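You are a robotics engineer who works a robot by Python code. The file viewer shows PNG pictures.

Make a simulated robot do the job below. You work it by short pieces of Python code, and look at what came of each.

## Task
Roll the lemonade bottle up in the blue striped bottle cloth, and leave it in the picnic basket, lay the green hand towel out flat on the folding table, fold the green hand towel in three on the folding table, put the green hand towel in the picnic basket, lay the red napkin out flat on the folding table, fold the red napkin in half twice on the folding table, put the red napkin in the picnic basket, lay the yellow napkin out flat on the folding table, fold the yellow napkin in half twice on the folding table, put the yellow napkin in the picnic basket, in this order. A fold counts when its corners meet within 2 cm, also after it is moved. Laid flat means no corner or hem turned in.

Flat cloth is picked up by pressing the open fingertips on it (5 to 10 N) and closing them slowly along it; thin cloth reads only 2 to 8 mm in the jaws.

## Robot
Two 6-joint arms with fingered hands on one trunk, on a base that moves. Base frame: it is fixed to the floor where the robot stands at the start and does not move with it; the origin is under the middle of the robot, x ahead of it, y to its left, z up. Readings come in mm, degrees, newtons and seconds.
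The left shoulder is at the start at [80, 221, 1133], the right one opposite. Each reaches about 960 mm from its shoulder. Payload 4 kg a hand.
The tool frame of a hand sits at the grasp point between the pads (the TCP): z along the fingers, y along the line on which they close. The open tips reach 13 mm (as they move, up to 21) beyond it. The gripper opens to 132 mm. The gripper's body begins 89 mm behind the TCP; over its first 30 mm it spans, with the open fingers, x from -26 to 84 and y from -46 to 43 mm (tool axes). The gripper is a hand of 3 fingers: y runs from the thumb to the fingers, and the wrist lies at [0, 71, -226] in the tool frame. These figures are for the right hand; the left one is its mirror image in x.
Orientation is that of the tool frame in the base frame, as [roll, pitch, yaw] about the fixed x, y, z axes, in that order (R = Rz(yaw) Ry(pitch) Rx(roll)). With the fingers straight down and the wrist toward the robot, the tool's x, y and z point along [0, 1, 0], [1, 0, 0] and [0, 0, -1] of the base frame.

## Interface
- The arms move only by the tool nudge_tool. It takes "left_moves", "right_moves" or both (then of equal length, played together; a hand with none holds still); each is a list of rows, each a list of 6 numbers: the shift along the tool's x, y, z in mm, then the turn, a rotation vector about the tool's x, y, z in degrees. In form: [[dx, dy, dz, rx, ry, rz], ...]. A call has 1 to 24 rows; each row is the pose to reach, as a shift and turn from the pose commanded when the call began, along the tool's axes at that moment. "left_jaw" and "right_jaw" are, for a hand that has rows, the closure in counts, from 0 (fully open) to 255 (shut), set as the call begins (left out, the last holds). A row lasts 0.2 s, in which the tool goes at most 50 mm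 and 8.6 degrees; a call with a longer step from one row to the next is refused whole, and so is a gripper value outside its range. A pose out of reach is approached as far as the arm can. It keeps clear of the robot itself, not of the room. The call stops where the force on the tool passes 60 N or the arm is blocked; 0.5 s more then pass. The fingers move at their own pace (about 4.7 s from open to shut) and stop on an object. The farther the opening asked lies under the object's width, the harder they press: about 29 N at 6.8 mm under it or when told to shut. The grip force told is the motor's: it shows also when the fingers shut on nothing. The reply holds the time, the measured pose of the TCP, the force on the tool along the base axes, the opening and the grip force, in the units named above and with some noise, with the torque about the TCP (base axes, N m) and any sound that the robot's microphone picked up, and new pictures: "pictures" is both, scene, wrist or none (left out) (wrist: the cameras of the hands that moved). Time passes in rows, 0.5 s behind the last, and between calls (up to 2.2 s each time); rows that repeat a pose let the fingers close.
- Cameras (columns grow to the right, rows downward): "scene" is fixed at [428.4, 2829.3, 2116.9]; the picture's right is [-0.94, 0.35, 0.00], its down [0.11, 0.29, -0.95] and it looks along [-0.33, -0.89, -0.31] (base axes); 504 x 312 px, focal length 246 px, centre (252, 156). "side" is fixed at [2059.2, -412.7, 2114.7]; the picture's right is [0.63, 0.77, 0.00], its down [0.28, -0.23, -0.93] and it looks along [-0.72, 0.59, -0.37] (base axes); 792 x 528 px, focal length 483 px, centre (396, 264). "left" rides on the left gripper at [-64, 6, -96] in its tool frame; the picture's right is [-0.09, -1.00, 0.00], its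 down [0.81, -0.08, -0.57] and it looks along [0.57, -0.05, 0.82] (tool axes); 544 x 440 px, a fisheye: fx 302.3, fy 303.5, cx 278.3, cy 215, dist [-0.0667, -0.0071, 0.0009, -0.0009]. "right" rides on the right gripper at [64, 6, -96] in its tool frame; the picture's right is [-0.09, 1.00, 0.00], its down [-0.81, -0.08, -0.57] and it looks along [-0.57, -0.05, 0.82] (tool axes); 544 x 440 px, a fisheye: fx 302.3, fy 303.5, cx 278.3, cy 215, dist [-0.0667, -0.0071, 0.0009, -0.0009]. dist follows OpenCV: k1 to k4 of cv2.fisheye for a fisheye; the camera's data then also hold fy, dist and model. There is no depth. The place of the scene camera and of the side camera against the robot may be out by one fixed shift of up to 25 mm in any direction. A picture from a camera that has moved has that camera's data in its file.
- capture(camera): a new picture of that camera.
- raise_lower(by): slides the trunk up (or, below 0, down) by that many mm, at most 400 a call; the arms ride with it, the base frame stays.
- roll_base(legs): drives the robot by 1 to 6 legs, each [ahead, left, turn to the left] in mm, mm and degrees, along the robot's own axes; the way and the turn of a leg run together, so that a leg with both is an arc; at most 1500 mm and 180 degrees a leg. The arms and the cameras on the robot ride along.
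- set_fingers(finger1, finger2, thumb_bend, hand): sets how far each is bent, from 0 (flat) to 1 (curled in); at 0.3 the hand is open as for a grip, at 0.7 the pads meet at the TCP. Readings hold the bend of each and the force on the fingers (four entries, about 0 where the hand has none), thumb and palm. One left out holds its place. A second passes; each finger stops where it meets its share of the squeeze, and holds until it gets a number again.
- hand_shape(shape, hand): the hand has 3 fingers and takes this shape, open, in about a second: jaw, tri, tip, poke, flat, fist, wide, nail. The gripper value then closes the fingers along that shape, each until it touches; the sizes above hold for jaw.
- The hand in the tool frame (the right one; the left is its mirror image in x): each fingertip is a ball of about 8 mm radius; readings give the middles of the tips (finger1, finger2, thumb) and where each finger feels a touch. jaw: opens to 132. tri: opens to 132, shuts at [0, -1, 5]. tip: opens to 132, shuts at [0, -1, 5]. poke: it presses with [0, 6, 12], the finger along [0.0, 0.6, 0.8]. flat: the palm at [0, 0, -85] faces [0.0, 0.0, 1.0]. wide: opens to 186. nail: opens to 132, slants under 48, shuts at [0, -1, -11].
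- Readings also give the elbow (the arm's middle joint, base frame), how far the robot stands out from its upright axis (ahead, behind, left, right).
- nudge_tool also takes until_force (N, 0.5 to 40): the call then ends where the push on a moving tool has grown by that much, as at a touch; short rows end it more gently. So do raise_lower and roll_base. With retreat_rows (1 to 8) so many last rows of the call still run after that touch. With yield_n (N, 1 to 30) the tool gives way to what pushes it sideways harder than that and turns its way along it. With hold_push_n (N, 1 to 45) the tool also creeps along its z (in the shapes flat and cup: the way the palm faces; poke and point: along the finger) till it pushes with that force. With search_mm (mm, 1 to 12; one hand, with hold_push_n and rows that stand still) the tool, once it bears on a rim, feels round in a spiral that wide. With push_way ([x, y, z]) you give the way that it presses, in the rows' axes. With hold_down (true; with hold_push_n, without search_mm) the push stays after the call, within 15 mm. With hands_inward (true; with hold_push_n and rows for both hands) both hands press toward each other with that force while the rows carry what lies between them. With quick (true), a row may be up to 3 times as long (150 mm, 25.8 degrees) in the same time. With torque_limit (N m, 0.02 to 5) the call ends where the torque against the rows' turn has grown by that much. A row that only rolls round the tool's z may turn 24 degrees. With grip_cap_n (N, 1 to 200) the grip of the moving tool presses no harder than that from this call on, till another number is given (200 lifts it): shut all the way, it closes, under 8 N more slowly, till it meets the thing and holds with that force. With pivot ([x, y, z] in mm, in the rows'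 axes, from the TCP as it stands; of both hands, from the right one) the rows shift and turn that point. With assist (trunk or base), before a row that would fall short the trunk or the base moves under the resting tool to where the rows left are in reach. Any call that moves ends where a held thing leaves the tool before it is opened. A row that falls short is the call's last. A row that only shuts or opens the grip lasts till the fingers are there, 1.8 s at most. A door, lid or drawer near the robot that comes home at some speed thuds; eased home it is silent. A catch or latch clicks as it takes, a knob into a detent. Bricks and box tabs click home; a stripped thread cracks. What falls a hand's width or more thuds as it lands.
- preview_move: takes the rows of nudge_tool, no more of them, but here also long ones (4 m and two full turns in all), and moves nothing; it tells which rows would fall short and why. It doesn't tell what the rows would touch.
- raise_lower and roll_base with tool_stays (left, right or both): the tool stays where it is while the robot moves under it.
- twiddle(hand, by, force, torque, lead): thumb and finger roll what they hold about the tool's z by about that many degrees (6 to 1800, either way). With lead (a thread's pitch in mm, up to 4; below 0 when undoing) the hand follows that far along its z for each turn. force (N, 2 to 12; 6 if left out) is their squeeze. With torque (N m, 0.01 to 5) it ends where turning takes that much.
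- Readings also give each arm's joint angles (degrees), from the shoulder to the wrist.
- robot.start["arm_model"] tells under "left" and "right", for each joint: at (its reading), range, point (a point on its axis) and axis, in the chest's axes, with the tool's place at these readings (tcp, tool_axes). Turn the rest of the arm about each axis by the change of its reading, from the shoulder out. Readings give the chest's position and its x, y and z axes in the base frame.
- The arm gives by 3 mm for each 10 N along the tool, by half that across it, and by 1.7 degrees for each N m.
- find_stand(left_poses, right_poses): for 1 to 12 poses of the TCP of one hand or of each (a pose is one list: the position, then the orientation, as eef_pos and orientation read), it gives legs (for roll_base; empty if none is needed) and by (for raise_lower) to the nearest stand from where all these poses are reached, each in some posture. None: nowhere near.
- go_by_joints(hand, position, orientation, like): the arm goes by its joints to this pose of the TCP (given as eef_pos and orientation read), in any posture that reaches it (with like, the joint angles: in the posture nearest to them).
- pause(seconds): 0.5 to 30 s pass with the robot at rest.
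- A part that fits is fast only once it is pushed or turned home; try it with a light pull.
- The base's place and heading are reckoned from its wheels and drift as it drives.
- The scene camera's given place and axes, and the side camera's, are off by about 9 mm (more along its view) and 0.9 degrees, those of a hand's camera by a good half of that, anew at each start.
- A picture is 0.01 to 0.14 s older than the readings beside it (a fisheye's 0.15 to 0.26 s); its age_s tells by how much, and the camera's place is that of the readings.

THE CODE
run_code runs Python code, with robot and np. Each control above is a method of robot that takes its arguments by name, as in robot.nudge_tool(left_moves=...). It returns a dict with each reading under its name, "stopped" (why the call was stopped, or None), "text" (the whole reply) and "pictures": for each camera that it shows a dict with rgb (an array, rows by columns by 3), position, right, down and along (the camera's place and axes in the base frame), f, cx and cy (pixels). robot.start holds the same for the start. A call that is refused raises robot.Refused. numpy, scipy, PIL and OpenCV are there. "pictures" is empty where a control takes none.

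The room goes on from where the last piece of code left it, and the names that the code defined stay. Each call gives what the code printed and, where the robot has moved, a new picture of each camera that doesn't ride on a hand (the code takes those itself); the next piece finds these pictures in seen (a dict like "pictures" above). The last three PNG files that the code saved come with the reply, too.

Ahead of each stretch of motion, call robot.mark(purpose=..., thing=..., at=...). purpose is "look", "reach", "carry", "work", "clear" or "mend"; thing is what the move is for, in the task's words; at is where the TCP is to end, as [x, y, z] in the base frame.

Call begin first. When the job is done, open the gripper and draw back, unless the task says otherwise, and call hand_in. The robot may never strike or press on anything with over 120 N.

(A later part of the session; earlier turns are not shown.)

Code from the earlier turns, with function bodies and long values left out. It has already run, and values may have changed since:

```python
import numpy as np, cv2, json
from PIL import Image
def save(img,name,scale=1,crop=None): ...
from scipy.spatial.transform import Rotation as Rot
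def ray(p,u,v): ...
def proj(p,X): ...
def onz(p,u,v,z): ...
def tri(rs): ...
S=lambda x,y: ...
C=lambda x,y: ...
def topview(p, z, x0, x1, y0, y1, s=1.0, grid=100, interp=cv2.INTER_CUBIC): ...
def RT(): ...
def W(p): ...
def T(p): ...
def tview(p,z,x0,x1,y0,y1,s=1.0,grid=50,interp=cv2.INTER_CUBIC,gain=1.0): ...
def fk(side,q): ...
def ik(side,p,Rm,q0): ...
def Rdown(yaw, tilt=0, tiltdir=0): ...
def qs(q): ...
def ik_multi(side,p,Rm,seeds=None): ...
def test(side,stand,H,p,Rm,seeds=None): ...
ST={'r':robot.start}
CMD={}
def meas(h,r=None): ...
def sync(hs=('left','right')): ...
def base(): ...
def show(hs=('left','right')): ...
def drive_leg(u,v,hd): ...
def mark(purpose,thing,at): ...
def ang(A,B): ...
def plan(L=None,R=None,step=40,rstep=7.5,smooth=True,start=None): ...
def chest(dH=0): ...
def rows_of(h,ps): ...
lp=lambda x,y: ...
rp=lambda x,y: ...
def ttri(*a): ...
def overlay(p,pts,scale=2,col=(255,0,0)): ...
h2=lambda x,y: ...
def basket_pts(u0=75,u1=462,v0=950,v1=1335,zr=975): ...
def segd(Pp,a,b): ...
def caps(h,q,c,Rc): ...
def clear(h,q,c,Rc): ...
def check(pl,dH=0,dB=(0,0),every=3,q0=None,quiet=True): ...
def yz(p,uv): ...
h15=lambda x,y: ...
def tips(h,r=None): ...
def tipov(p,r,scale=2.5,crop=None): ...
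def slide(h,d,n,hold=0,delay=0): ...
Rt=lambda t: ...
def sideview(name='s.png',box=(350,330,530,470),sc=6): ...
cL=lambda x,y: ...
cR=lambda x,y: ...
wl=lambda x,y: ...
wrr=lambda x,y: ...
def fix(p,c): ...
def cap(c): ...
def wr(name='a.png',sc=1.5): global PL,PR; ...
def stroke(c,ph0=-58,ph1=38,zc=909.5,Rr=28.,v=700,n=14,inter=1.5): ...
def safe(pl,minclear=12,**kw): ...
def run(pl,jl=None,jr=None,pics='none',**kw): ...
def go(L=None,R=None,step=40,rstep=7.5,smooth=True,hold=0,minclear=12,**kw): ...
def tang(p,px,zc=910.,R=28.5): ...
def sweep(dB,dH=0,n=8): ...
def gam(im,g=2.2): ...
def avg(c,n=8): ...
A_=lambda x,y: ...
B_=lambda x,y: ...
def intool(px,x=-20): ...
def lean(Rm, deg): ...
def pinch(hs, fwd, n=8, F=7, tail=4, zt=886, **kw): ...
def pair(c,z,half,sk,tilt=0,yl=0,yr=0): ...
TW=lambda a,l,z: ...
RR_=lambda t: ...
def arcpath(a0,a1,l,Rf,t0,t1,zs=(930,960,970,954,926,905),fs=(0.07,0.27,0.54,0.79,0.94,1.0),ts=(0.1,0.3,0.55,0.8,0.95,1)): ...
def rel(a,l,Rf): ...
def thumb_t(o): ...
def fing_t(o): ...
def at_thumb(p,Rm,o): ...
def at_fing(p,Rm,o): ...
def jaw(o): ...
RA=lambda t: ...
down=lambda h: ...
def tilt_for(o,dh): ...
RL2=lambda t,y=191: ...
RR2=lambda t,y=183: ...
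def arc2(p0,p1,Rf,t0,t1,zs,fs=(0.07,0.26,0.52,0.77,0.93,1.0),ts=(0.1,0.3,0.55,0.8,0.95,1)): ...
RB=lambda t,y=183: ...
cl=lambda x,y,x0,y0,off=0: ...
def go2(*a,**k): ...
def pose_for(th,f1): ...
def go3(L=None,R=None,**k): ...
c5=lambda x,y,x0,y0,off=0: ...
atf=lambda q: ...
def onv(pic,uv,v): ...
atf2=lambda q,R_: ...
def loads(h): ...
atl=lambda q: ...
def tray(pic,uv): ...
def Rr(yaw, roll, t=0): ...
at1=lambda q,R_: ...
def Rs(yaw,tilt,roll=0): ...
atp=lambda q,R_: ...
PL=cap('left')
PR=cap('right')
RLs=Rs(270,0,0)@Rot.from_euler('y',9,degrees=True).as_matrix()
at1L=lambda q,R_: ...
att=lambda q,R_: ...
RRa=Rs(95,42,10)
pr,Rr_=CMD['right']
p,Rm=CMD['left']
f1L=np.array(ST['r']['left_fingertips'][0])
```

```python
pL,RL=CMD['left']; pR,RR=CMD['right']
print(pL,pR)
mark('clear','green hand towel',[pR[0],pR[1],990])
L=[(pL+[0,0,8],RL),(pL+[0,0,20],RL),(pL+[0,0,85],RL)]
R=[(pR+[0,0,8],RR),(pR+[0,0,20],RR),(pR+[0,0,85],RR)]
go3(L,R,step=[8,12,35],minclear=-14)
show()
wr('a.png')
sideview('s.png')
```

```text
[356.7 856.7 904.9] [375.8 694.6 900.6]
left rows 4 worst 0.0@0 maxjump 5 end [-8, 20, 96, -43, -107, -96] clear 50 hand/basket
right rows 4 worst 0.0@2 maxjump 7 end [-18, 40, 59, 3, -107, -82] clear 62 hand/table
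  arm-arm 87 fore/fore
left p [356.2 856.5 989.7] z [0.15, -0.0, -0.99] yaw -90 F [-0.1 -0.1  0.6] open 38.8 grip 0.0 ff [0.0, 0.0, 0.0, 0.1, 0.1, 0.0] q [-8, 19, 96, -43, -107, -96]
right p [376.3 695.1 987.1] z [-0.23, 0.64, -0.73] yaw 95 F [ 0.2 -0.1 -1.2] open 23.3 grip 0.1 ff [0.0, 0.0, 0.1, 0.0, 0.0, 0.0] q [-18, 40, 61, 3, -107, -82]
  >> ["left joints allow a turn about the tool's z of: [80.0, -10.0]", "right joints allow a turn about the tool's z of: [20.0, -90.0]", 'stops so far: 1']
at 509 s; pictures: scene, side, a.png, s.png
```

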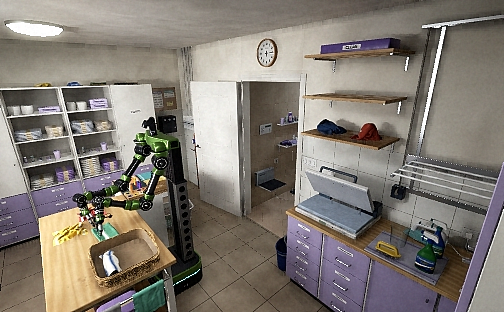

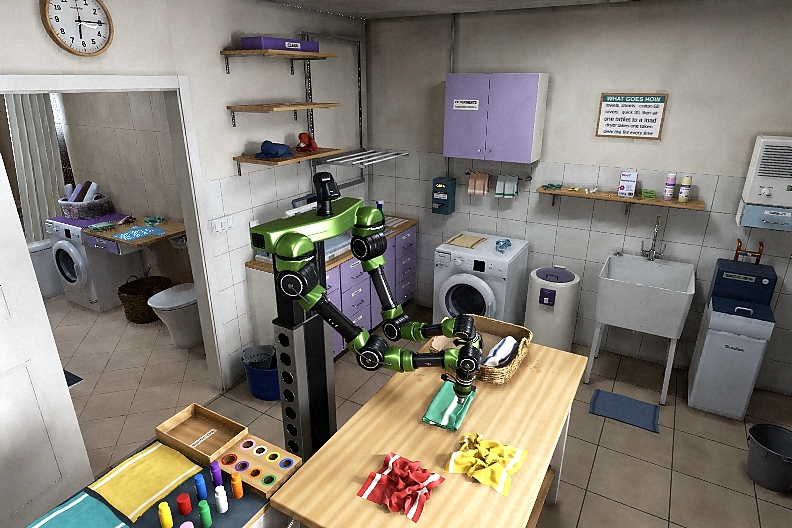

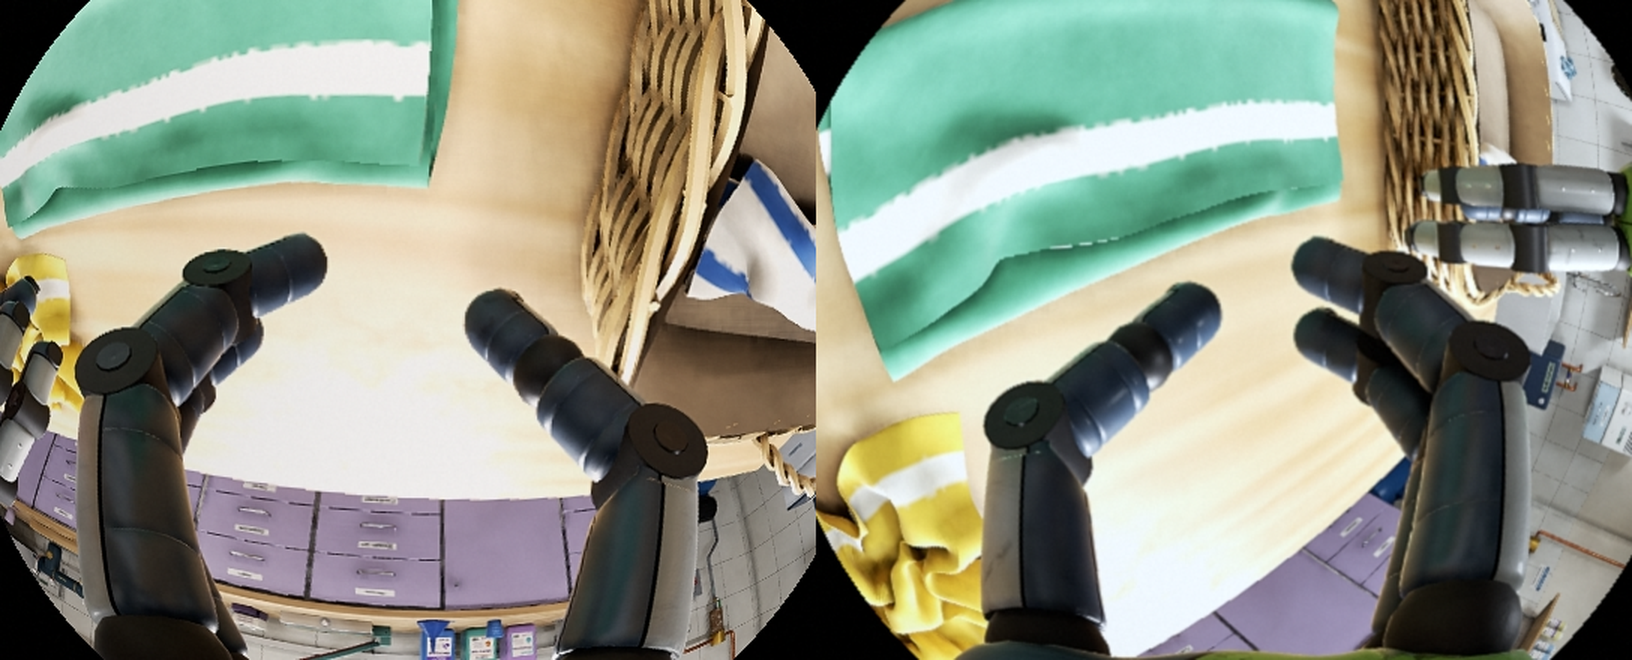

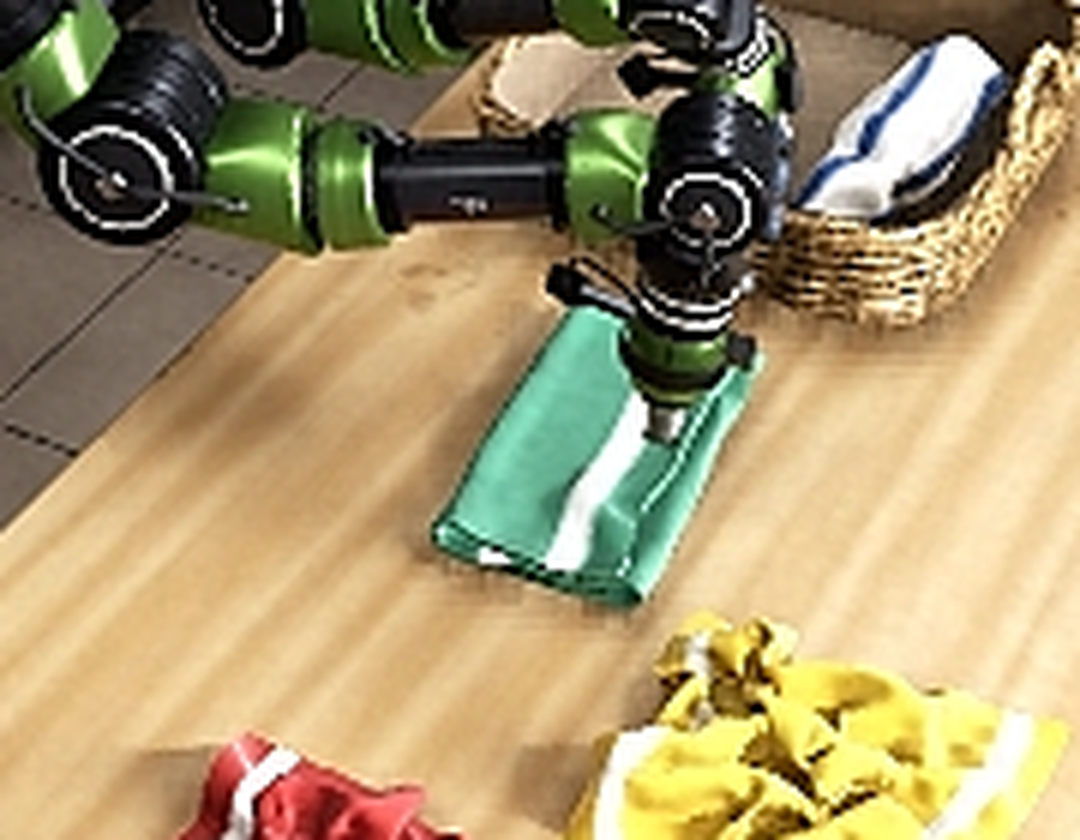

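```python
a=tview(PL,897,200,420,560,900,3,20)
b=tview(PR,897,200,420,560,900,3,20)
save(np.vstack([a,b]),'a.png')
ps=cap('side'); ps['rgb']=avg('side',8)
pc_=cap('scene'); pc_['rgb']=avg('scene',8)
save(np.vstack([tview(ps,892,180,440,540,920,2.5,20),tview(pc_,892,180,440,540,920,2.5,20)]),'b.png')
```

```text
at 509 s; pictures: a.png, b.png
```

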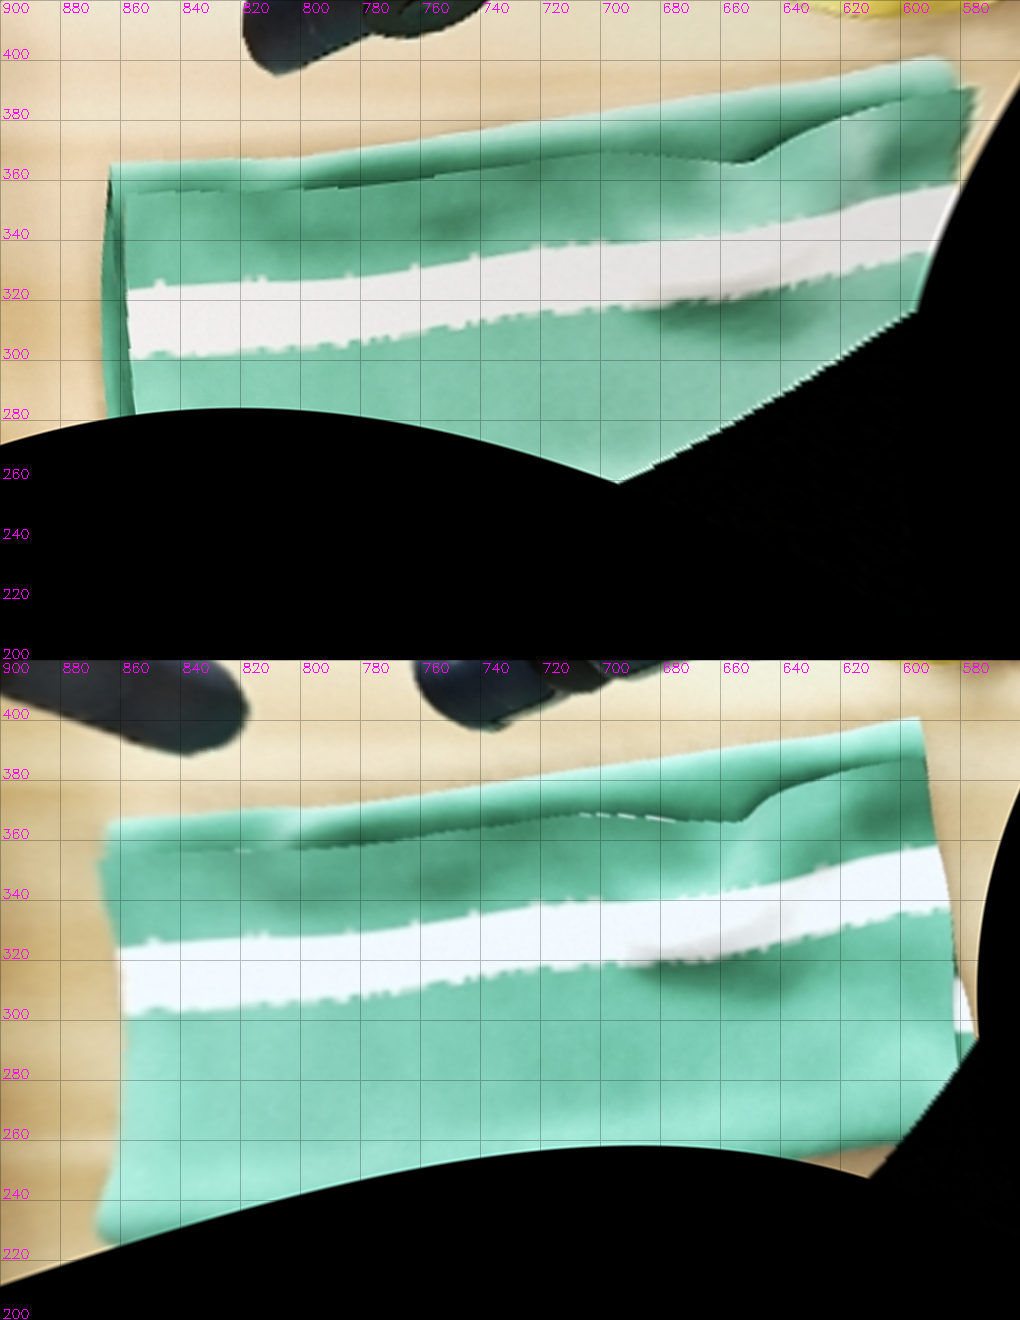

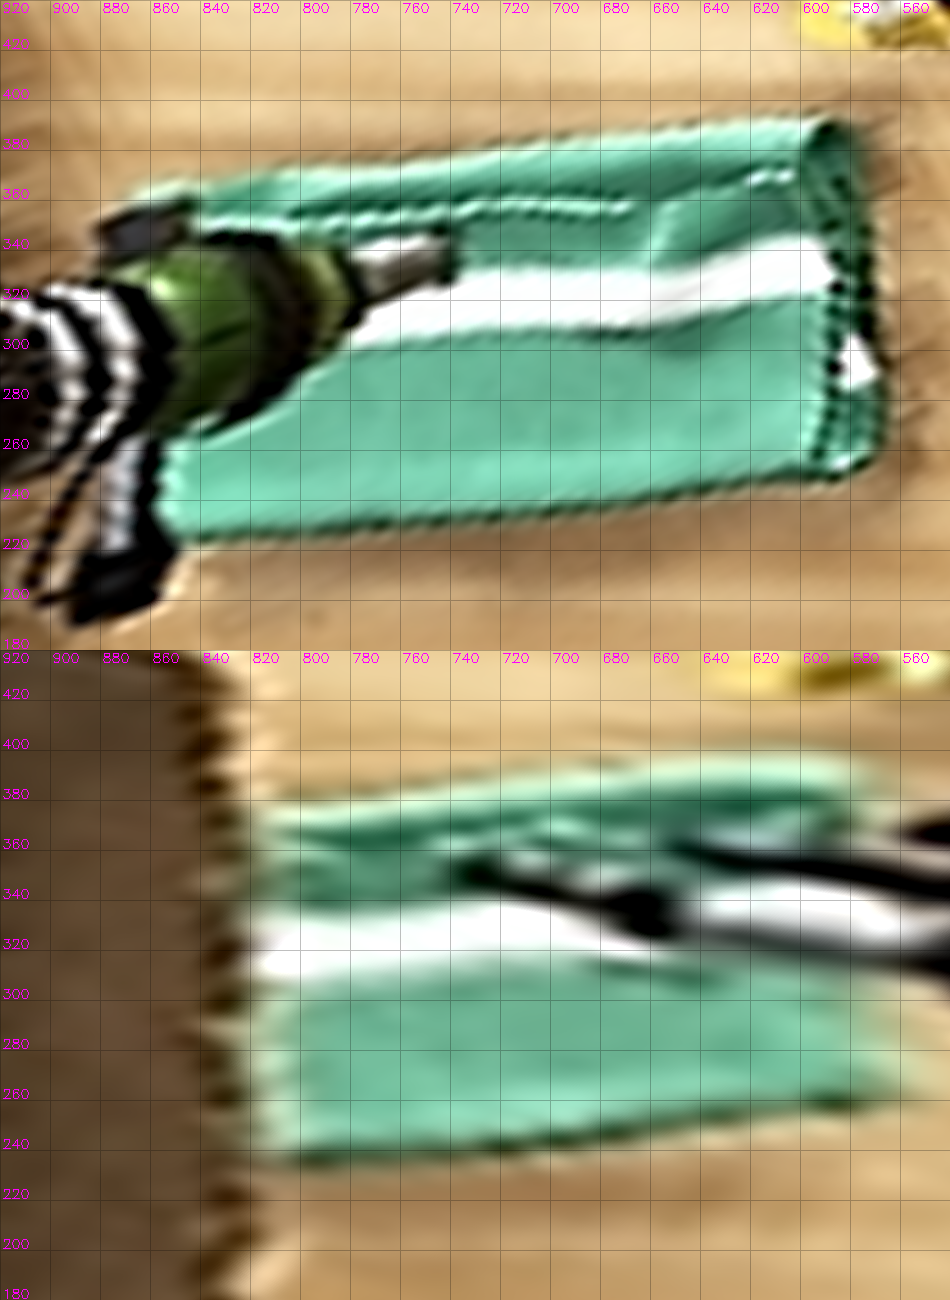

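```python
print(base(),chest()[0])
for H in (1440,1480,1520,1560):
    print('H',H)
    print(' pickL',test('left',(-245,725),H,(352,835,895),RB(-11,183)))
    print(' pickR',test('right',(-245,725),H,(385,618,895),RB(-11,188)))
    for (u,z,t) in ((130,1170,0),(120,1030,0),(240,900,0)):
        print('  place',u,z,test('left',(-245,1140),H,(u,1250,z),RB(t,180)))
```

```text
(np.float64(-244.6626717461173), np.float64(625.796218472157), np.float64(0.5)) [-237.4  627.1 1440.7]
H 1440
 pickL [-13, 20, 81, -8, -73, -164] e=0 elbow=[  -8.  910. 1100.]
 pickR [-13, 25, 73, -5, -69, -172] e=16 elbow=[  21.  548. 1117.]
  place 130 1170 [-27, 8, 147, -20, -115, -168] e=35 elbow=[ -87. 1322. 1074.]
  place 120 1030 [-27, -13, 142, -17, -93, -159] e=0 elbow=[-206. 1381. 1066.]
  place 240 900 [-18, -3, 110, -13, -69, -161] e=0 elbow=[-152. 1356. 1064.]
H 1480
 pickL [-13, 20, 75, -8, -67, -163] e=0 elbow=[ -10.  910. 1140.]
 pickR [-13, 25, 66, -5, -63, -172] e=14 elbow=[  23.  548. 1158.]
  place 130 1170 [-26, 5, 147, -18, -115, -167] e=10 elbow=[-104. 1330. 1110.]
  place 120 1030 [-27, -16, 138, -17, -85, -157] e=0 elbow=[-228. 1393. 1109.]
  place 240 900 [-18, -4, 104, -13, -62, -160] e=0 elbow=[-157. 1358. 1103.]
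H 1520
 pickL [-13, 20, 67, -9, -60, -162] e=0 elbow=[  -6.  910. 1182.]
 pickR [-13, 26, 58, -5, -55, -172] e=11 elbow=[  29.  549. 1202.]
  place 130 1170 [-26, -3, 146, -17, -106, -164] e=0 elbow=[-151. 1354. 1144.]
  place 120 1030 [-27, -19, 132, -18, -78, -155] e=0 elbow=[-243. 1400. 1153.]
  place 240 900 [-18, -4, 97, -14, -56, -158] e=0 elbow=[-157. 1358. 1143.]
H 1560
 pickL [-13, 22, 58, -10, -52, -160] e=0 elbow=[   4.  907. 1227.]
 pickR [-13, 29, 46, -5, -47, -172] e=8 elbow=[  44.  552. 1252.]
  place 130 1170 [-26, -9, 143, -17, -97, -161] e=0 elbow=[-184. 1370. 1184.]
  place 120 1030 [-27, -21, 127, -18, -71, -152] e=0 elbow=[-252. 1405. 1195.]
  place 240 900 [-18, -4, 90, -15, -49, -156] e=0 elbow=[-153. 1357. 1184.]
at 509 s; pictures: none, as the robot has not moved
```

```python
check({'left':[CMD['left']],'right':[CMD['right']]},dB=(0,86))
oT=38
tT=tilt_for(oT,9); print(tT,jaw(oT))
preL=(np.array([352,835,955.]),RB(tT,183)); preR=(np.array([383,620,955.]),RB(tT,183))
pl=plan([(np.array([354,846,985.]),Rdown(225,-5,0)),preL],[(np.array([380,650,985.]),Rdown(140,-10,0)),preR])
check(pl,dB=(0,86))
```

```text
left rows 1 worst 0.0@0 maxjump 10 end [-17, 22, 92, -45, -112, -88] clear 73 elbow/basket
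right rows 1 worst 0.0@0 maxjump 8 end [-10, 36, 67, 3, -110, -90] clear 140 hand/table
  arm-arm 81 fore/fore
-10.887948130120165 182
left rows 14 worst 0.0@8 maxjump 10 end [-12, 20, 91, -7, -83, -166] clear 65 elbow/basket
right rows 14 worst 0.0@12 maxjump 14 end [-13, 25, 83, -5, -80, -170] clear 138 hand/table
  arm-arm -8 fore/fore
at 509 s; pictures: none, as the robot has not moved
```

```python
wL=[(np.array([354,850,985.]),Rdown(225,-3,0)),preL]
wR=[(np.array([380,640,985.]),Rdown(180,18,90)@Rot.from_euler('z',40,degrees=True).as_matrix()),preR]
pl=plan(wL,wR)
safe(pl,dB=(0,86))
mark('reach','green hand towel',preR[0])
ST['r']=robot.roll_base(legs=[drive_leg(-245,712,0.5)],tool_stays='both'); sync(); show(); print(base())
go(wL,wR,jl=jaw(oT),jr=jaw(oT)); show()
wr('a.png')
```

```text
left rows 13 worst 0.0@7 maxjump 10 end [-12, 20, 91, -7, -83, -166] clear 65 elbow/basket
right rows 13 worst 0.0@6 maxjump 14 end [-13, 25, 83, -5, -80, -170] clear 138 hand/table
  arm-arm 67 fore/fore
left p [356.3 856.9 989.8] z [0.15, 0.0, -0.99] yaw -90 F [-0.1 -0.2  0.5] open 38.8 grip 0.0 ff [0.0, 0.0, 0.1, 0.0, 0.0, 0.0] q [-17, 22, 92, -45, -112, -88]
right p [375.8 695.  987. ] z [-0.23, 0.64, -0.73] yaw 95 F [0.7 0.3 0. ] open 23.3 grip 0.0 ff [0.1, 0.0, 0.1, 0.0, 0.1, 0.0] q [-10, 36, 68, 2, -111, -90]
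  >> ['stops so far: 1']
(np.float64(-244.17753779983298), np.float64(708.9419017338524), np.float64(0.1999999999999993))
left rows 13 worst 0.0@7 maxjump 6 end [-12, 20, 91, -7, -83, -166] clear 66 elbow/basket
right rows 13 worst 0.0@6 maxjump 8 end [-13, 25, 83, -5, -80, -170] clear 138 hand/table
  arm-arm 67 fore/fore
left p [351.8 835.8 954.7] z [-0.19, -0.0, -0.98] yaw -177 F [-1.2  0.1  0.8] open 37.8 grip 0.1 ff [0.1, 0.0, 0.1, 0.0, 0.0, 0.0] q [-12, 20, 92, -7, -83, -166]
right p [382.9 620.2 955.4] z [-0.19, -0.01, -0.98] yaw -177 F [-0.2  0.4  0.4] open 37.3 grip 0.0 ff [0.0, 0.0, 0.1, 0.0, 0.1, 0.0] q [-14, 25, 84, -5, -80, -170]
  >> ["left joints allow a turn about the tool's z of: [0.0, -80.0]", "right joints allow a turn about the tool's z of: [90.0, 0.0]", 'stops so far: 1']
at 515 s; pictures: scene, side, a.png
```

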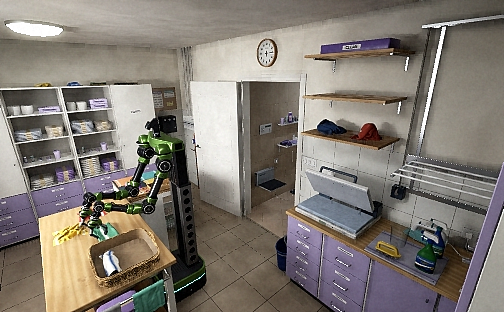

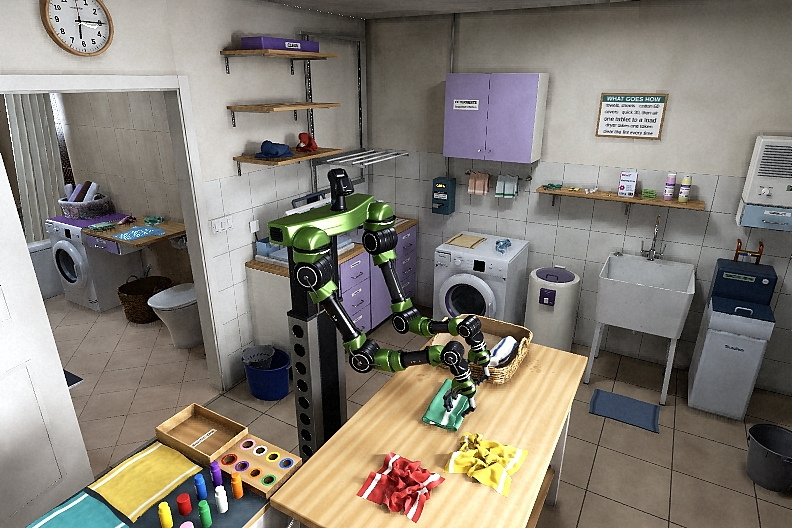

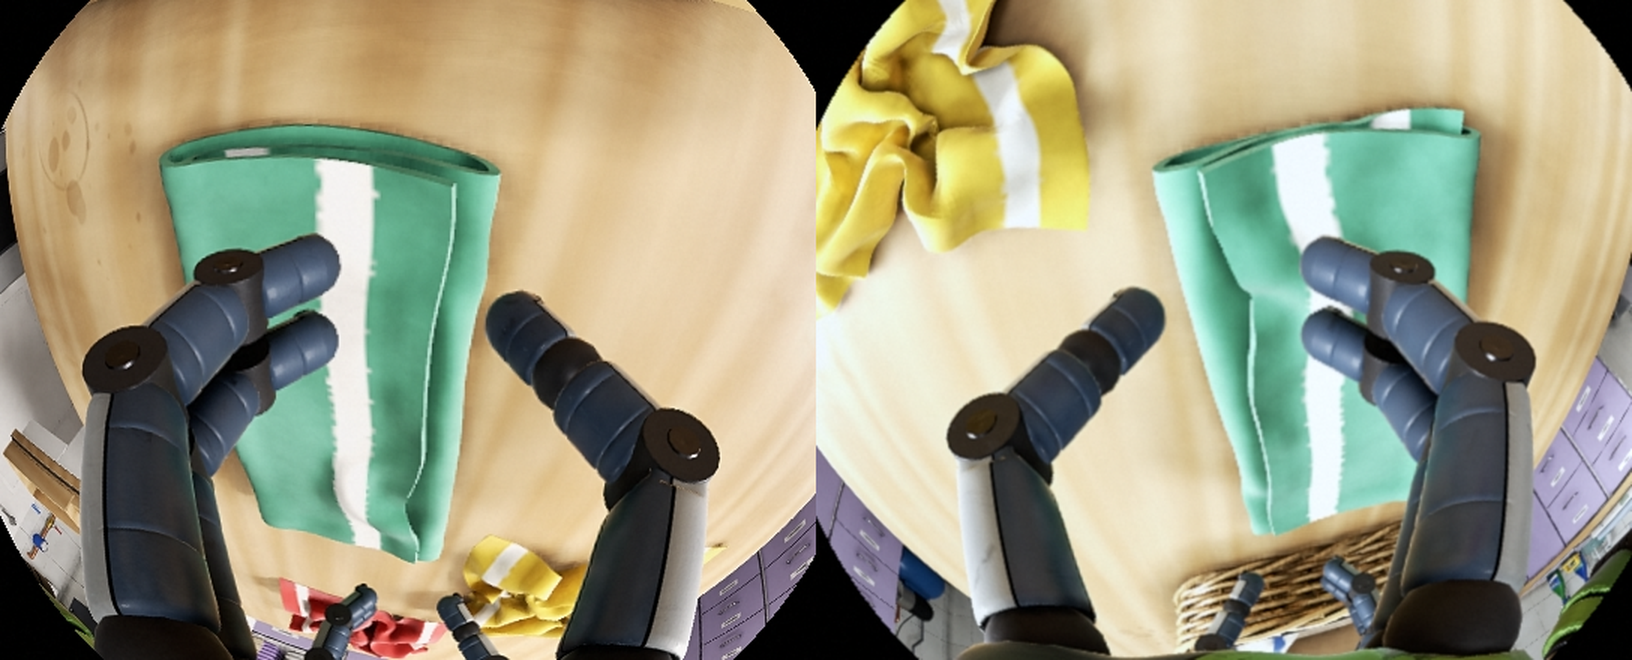

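```python
PL['rgb']=avg('left',4); PR['rgb']=avg('right',4)
a=tview(PL,892,205,385,820,885,6,10); b=tview(PR,892,240,420,560,625,6,10)
save(np.hstack([a,b]),'a.png')
A=np.array(Image.fromarray(PL['rgb']).crop((95,70,345,150)).resize((1500,480),Image.LANCZOS)); B=np.array(Image.fromarray(PR['rgb']).crop((210,60,460,140)).resize((1500,480),Image.LANCZOS))
save(np.vstack([A,B]),'b.png')
```

```text
at 515 s; pictures: a.png, b.png
```

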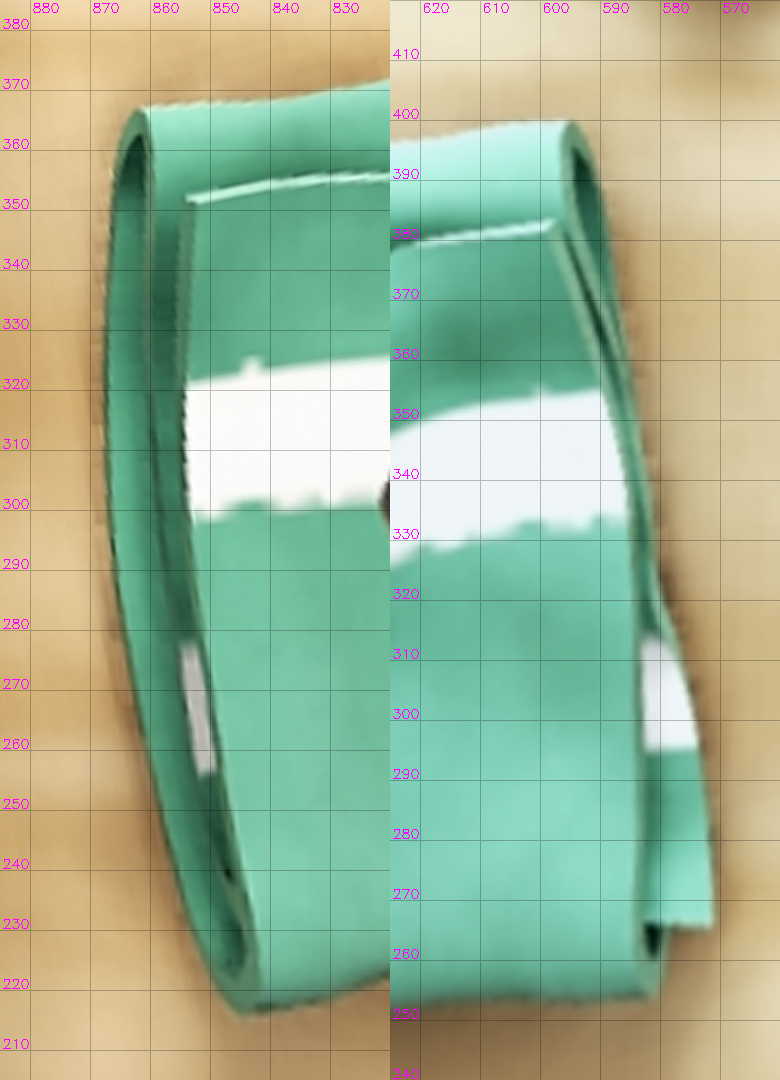

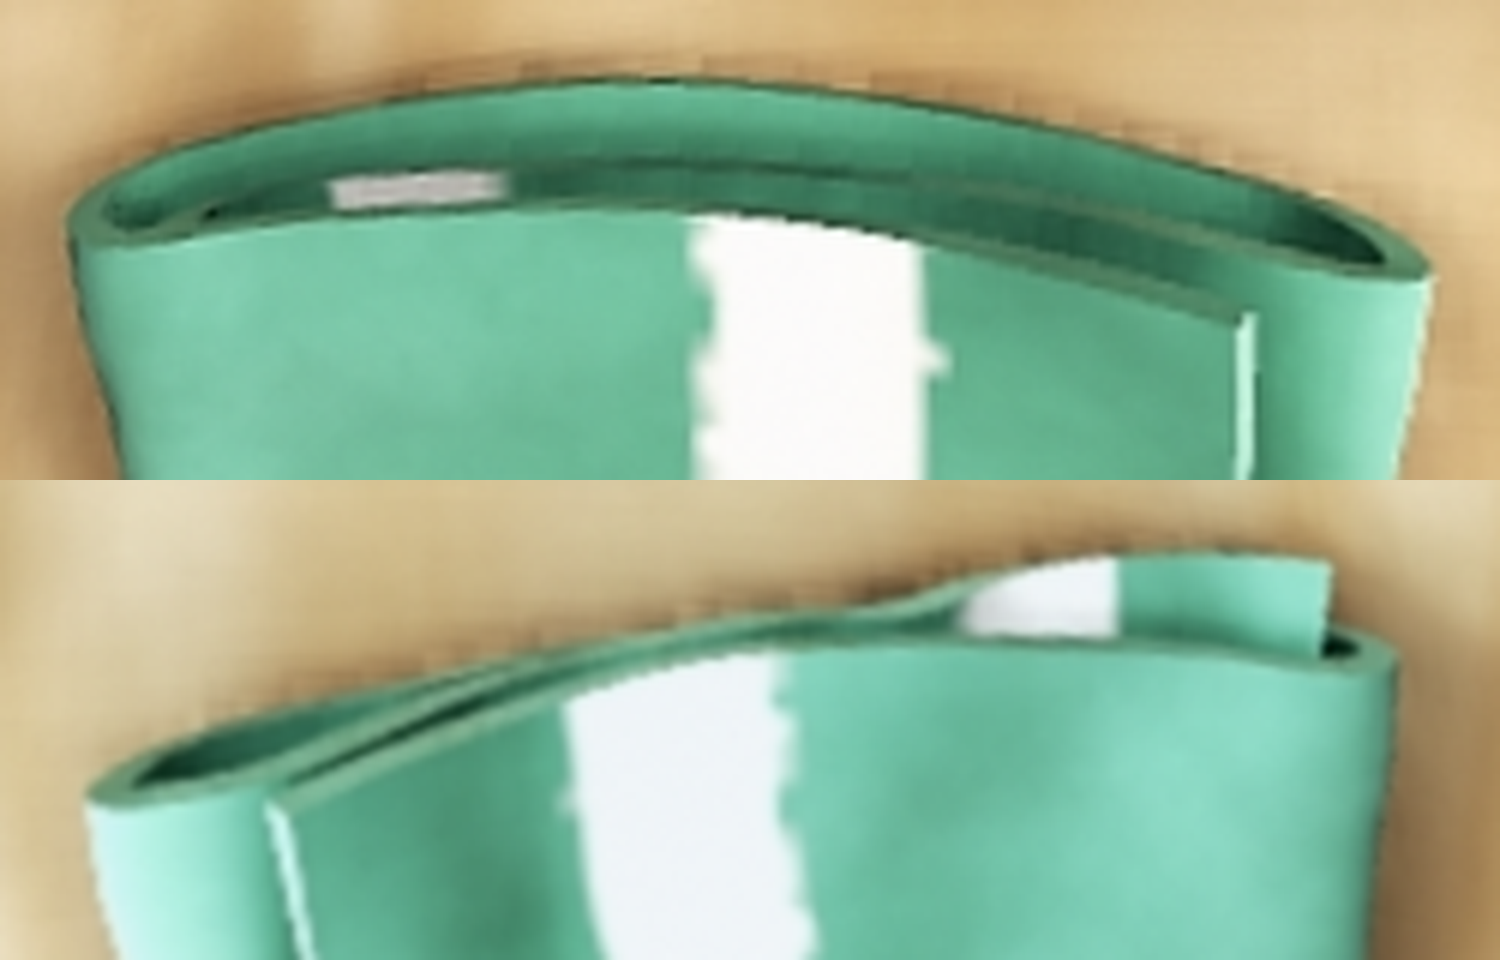

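```python
oT=42; tT=tilt_for(oT,9); RT0=RB(tT,183)
thL=np.array([381.5,836,890.]); thR_=np.array([409,620,890.])
gL=at_thumb(thL,RT0,oT); gR=at_thumb(thR_,RT0,oT); print(gL[0],gR[0],gL[0]+RT0@fing_t(oT),gR[0]+RT0@fing_t(oT))
mark('reach','green hand towel',gR[0])
go([(gL[0]+[0,0,14],RT0)],[(gR[0]+[0,0,14],RT0)],step=18,jl=jaw(oT),jr=jaw(oT),minclear=-14)
run(plan([(gL[0]-[0,0,4],RT0)],[(gR[0]-[0,0,4],RT0)],step=3),until_force=4); show()
print(tips('left'),tips('right'))
wr('a.png')
```

```text
[353.2 834.5 899.1] [380.7 618.5 899.1] [324.3 833.  899. ] [351.8 617.  899. ]
left rows 3 worst 0.0@0 maxjump 3 end [-12, 19, 86, -8, -76, -165] clear 38 cam/basket
right rows 3 worst 0.0@0 maxjump 2 end [-13, 23, 79, -6, -73, -169] clear 96 hand/table
  arm-arm 97 fore/fore
STOPPED stopped in row 6 (right hand): the force on the tool changed by as much as was asked; the commanded pose now lies on the row's line, as far along as the tool got
left p [352.9 835.1 899.7] z [-0.18, -0.01, -0.98] yaw -177 F [-0.9  0.5  1.7] open 42.2 grip 0.0 ff [0.1, 0.0, 0.0, 0.0, 0.2, 0.0] q [-12, 18, 85, -8, -74, -165]
right p [380.8 619.1 900.5] z [-0.18, -0.01, -0.98] yaw -177 F [-1.   0.1  3.3] open 41.0 grip 0.0 ff [0.0, 0.0, 0.0, 0.1, 1.5, 0.0] q [-14, 23, 78, -6, -71, -169]
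  >> ["left joints allow a turn about the tool's z of: [0.0, -90.0]", "right joints allow a turn about the tool's z of: [120.0, 0.0]", 'stops so far: 1', "stopped in row 6 (right hand): the force on the tool changed by as much as was asked; the commanded pose now lies on the row's line, as far along as the tool got"]
[[323.5 846.1 899.7]
 [324.6 821.2 899.6]
 [382.  835.9 890. ]] [[351.7 605.9 900.3]
 [351.2 629.2 900.6]
 [409.3 620.7 891.8]]
at 518 s; pictures: scene, side, a.png
```

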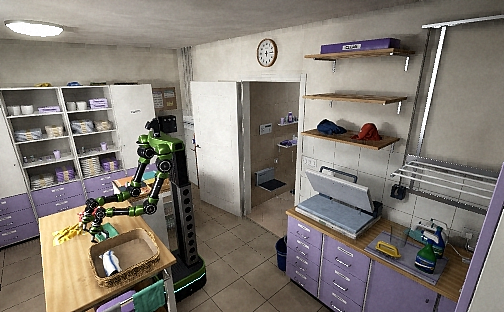

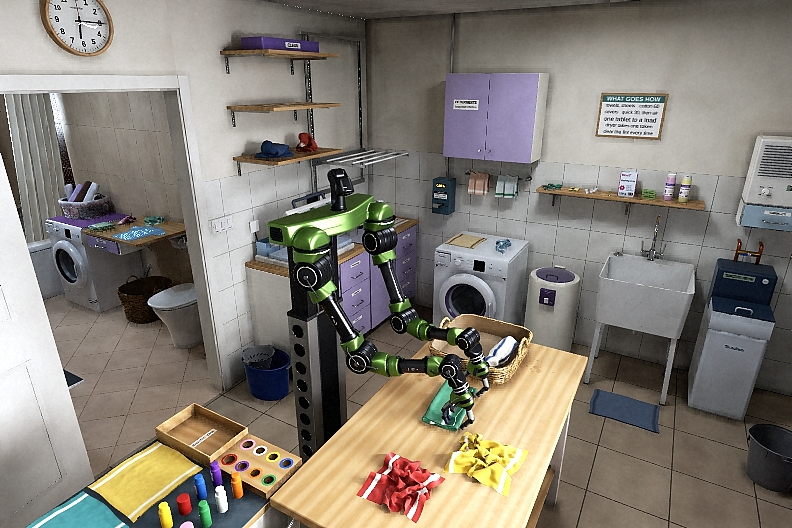

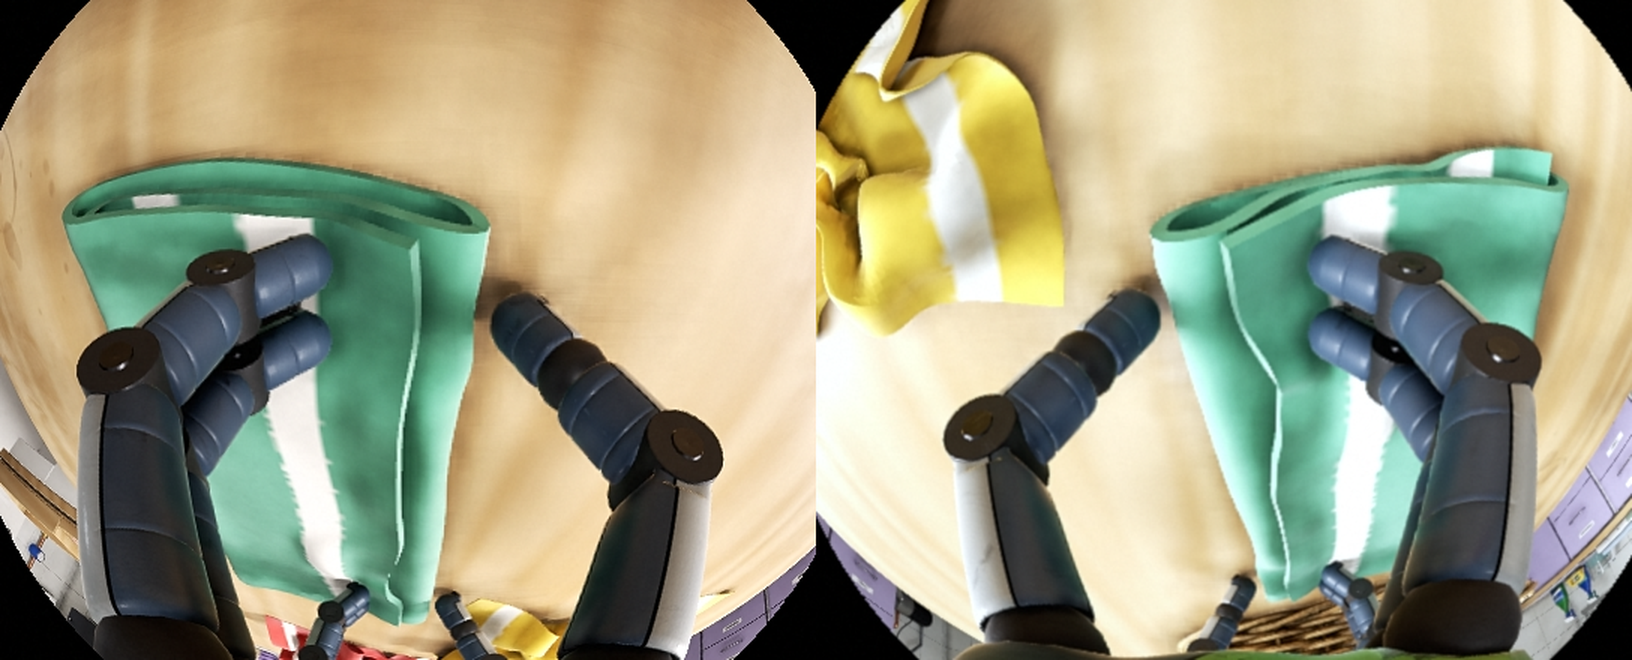

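```python
hs=['left','right']
mark('work','green hand towel',CMD['right'][0]+[-13,0,0])
run({h:[CMD[h]]*4 for h in hs},hold_push_n=7); show(hs); print(tips('left'),tips('right'))
sync(hs)
for h in hs: CMD[h]=(CMD[h][0]-[0,0,0.3*max(0,ST['r'][h+'_contact_force'][2])],CMD[h][1])
pl={}
for h in hs:
    p,Rm=CMD[h]; f0=p+Rm@fing_t(41)
    rows=[]
    for i in range(1,6):
        s=i/5; o=41+(16-41)*s
        Rn=Rot.from_rotvec(np.array([np.sin(np.radians(3)),-np.cos(np.radians(3)),0])*np.radians(-5*s)).as_matrix()@Rm
        rows.append(at_fing(f0,Rn,o))
    pl[h]=rows+[rows[-1]]*5
    print(h,rows[-1][0],rows[-1][1][:,2],rows[-1][0]+rows[-1][1]@thumb_t(16))
run(pl,hold_push_n=7,jl=255,jr=255); show(hs); print(tips('left'),tips('right'))
sync(hs)
for h in hs: CMD[h]=(CMD[h][0]-[0,0,0.3*max(0,ST['r'][h+'_contact_force'][2])],CMD[h][1])
wr('a.png')
```

```text
left p [353.5 835.  899.1] z [-0.17, -0.01, -0.99] yaw -177 F [-0.5  1.   8.2] open 41.3 grip 0.2 ff [0.0, 0.0, 0.1, 0.0, 5.7, 0.0] q [-12, 18, 85, -8, -73, -165]
right p [380.2 619.1 900.1] z [-0.17, -0.01, -0.99] yaw -177 F [ 0.5 -0.5  6.4] open 42.5 grip 0.0 ff [0.0, 0.1, 0.1, 0.0, 4.4, 0.0] q [-14, 23, 78, -6, -71, -169]
  >> ["left joints allow a turn about the tool's z of: [0.0, -100.0]", "right joints allow a turn about the tool's z of: [120.0, 0.0]", 'stops so far: 1']
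[[323.  845.8 897.3]
 [325.2 821.1 898.8]
 [381.2 837.2 890.6]] [[351.2 605.9 899.7]
 [350.7 629.2 900.1]
 [408.9 620.6 891.5]]
left [341.3 834.4 897.3] [-0.3 -0.  -1. ] [356.3 835.2 889.3]
right [368.1 618.5 898.9] [-0.3 -0.  -1. ] [383.  619.2 890.8]
left p [339.3 833.9 898.6] z [-0.26, -0.01, -0.96] yaw -177 F [-3.3 -0.8  6.6] open 4.3 grip 29.0 ff [0.0, 0.0, 0.0, 0.1, 0.1, 0.0] q [-12, 19, 83, -6, -78, -166]
right p [366.5 618.3 899.2] z [-0.27, -0.02, -0.96] yaw -177 F [-2.4  1.5  8.3] open 3.8 grip 28.8 ff [0.1, 0.0, 0.0, 0.1, 0.0, 0.0] q [-13, 24, 76, -5, -76, -169]
  >> ["left joints allow a turn about the tool's z of: [0.0, -90.0]", "right joints allow a turn about the tool's z of: [110.0, 0.0]", 'stops so far: 1']
[[327.2 844.1 897. ]
 [327.7 821.1 896.3]
 [345.8 835.  893.5]] [[354.9 605.  896.3]
 [353.2 629.8 897.9]
 [374.7 618.4 893.8]]
at 523 s; pictures: scene, side, a.png
```

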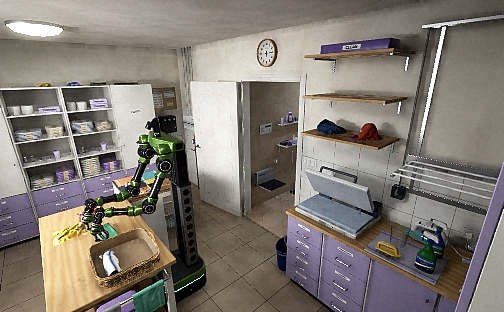

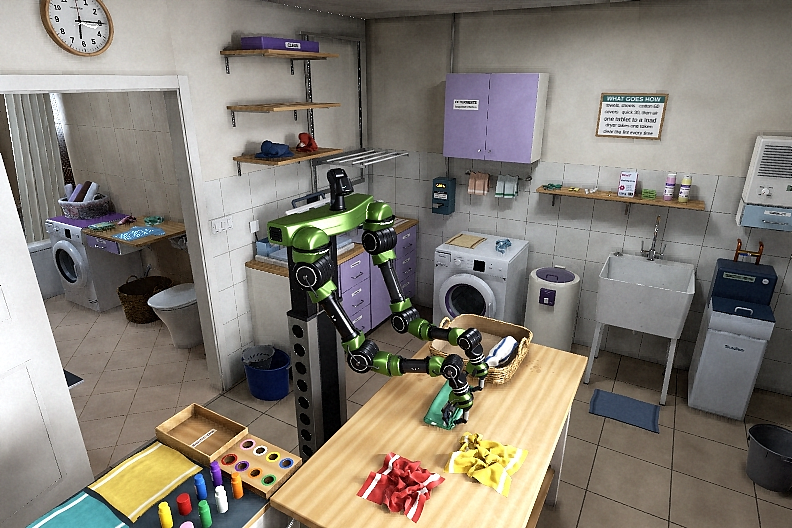

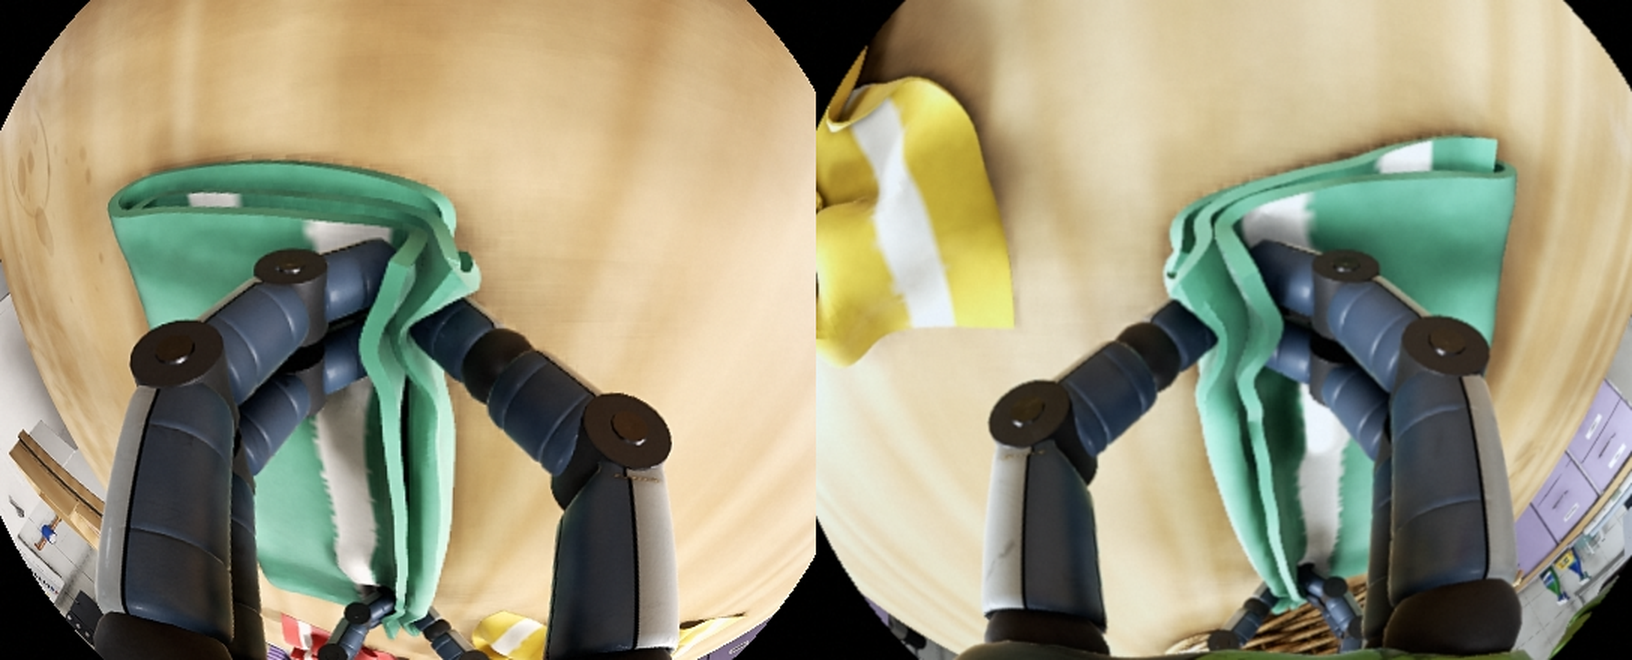

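```python
pL,RL=CMD['left']; pR,RR=CMD['right']
c0=(pL+pR)/2; half=np.linalg.norm((pL-pR)[:2])/2; sk0=np.degrees(np.arctan2(pR[0]-pL[0],pL[1]-pR[1])); print(c0,half,sk0)
def prT(c,z,sk,t,yaw):
    n=np.array([-np.sin(np.radians(sk)),np.cos(np.radians(sk))]); c=np.array(c,float)
    return (np.r_[c+half*n,z],RB(t,yaw)),(np.r_[c-half*n,z],RB(t,yaw))
W_=[prT(c0[:2]+[-1,0],912,sk0,-15,183),prT(c0[:2]+[-12,-1],950,sk0,-14,183),prT(c0[:2]+[-45,-5],992,sk0,-11,183),prT((262,716),1025,5,-7,182),prT((215,710),1055,0,-3,180)]
mark('carry','green hand towel',(215,710-half,1135))
go3([w[0] for w in W_],[w[1] for w in W_],step=[8,16,22,25,25],minclear=-14); show()
ST['r']=robot.raise_lower(by=80); sync(); show()
wr('a.png'); sideview('s.png',(370,300,520,430),6)
```

```text
[352.9 726.1 896.7] 108.67495111570098 7.179412485017363
left rows 12 worst 0.0@10 maxjump 6 end [-20, 5, 130, -12, -99, -166] clear 30 cam/basket
right rows 12 worst 0.0@9 maxjump 6 end [-19, 4, 130, -11, -99, -167] clear 84 hand/table
  arm-arm 97 fore/fore
left p [ 214.8  818.7 1053.5] z [-0.05, -0.0, -1.0] yaw 180 F [-0.3 -1.1  0.5] open 4.1 grip 29.0 ff [0.0, 0.0, 0.1, 0.0, 0.1, 0.0] q [-20, 4, 130, -12, -99, -166]
right p [ 215.2  600.8 1054.5] z [-0.05, 0.0, -1.0] yaw -180 F [ 0.1  1.  -0.7] open 3.7 grip 29.2 ff [0.0, 0.0, 0.0, 0.1, 0.1, 0.0] q [-19, 4, 131, -11, -99, -166]
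  >> ["left joints allow a turn about the tool's z of: [0.0, -40.0]", "right joints allow a turn about the tool's z of: [40.0, 0.0]", 'stops so far: 1']
left p [ 215.4  818.6 1132.8] z [-0.05, -0.0, -1.0] yaw -180 F [-0.4 -1.4 -0.1] open 4.1 grip 28.8 ff [0.0, 0.1, 0.0, 0.0, 0.0, 0.1] q [-20, 4, 130, -12, -99, -166]
right p [ 215.7  600.7 1134. ] z [-0.05, 0.0, -1.0] yaw -180 F [-0.6  1.  -0.7] open 3.7 grip 28.9 ff [0.0, 0.0, 0.0, 0.0, 0.0, 0.0] q [-18, 4, 131, -11, -99, -166]
  >> ['stops so far: 1']
at 528 s; pictures: scene, side, a.png, s.png
```

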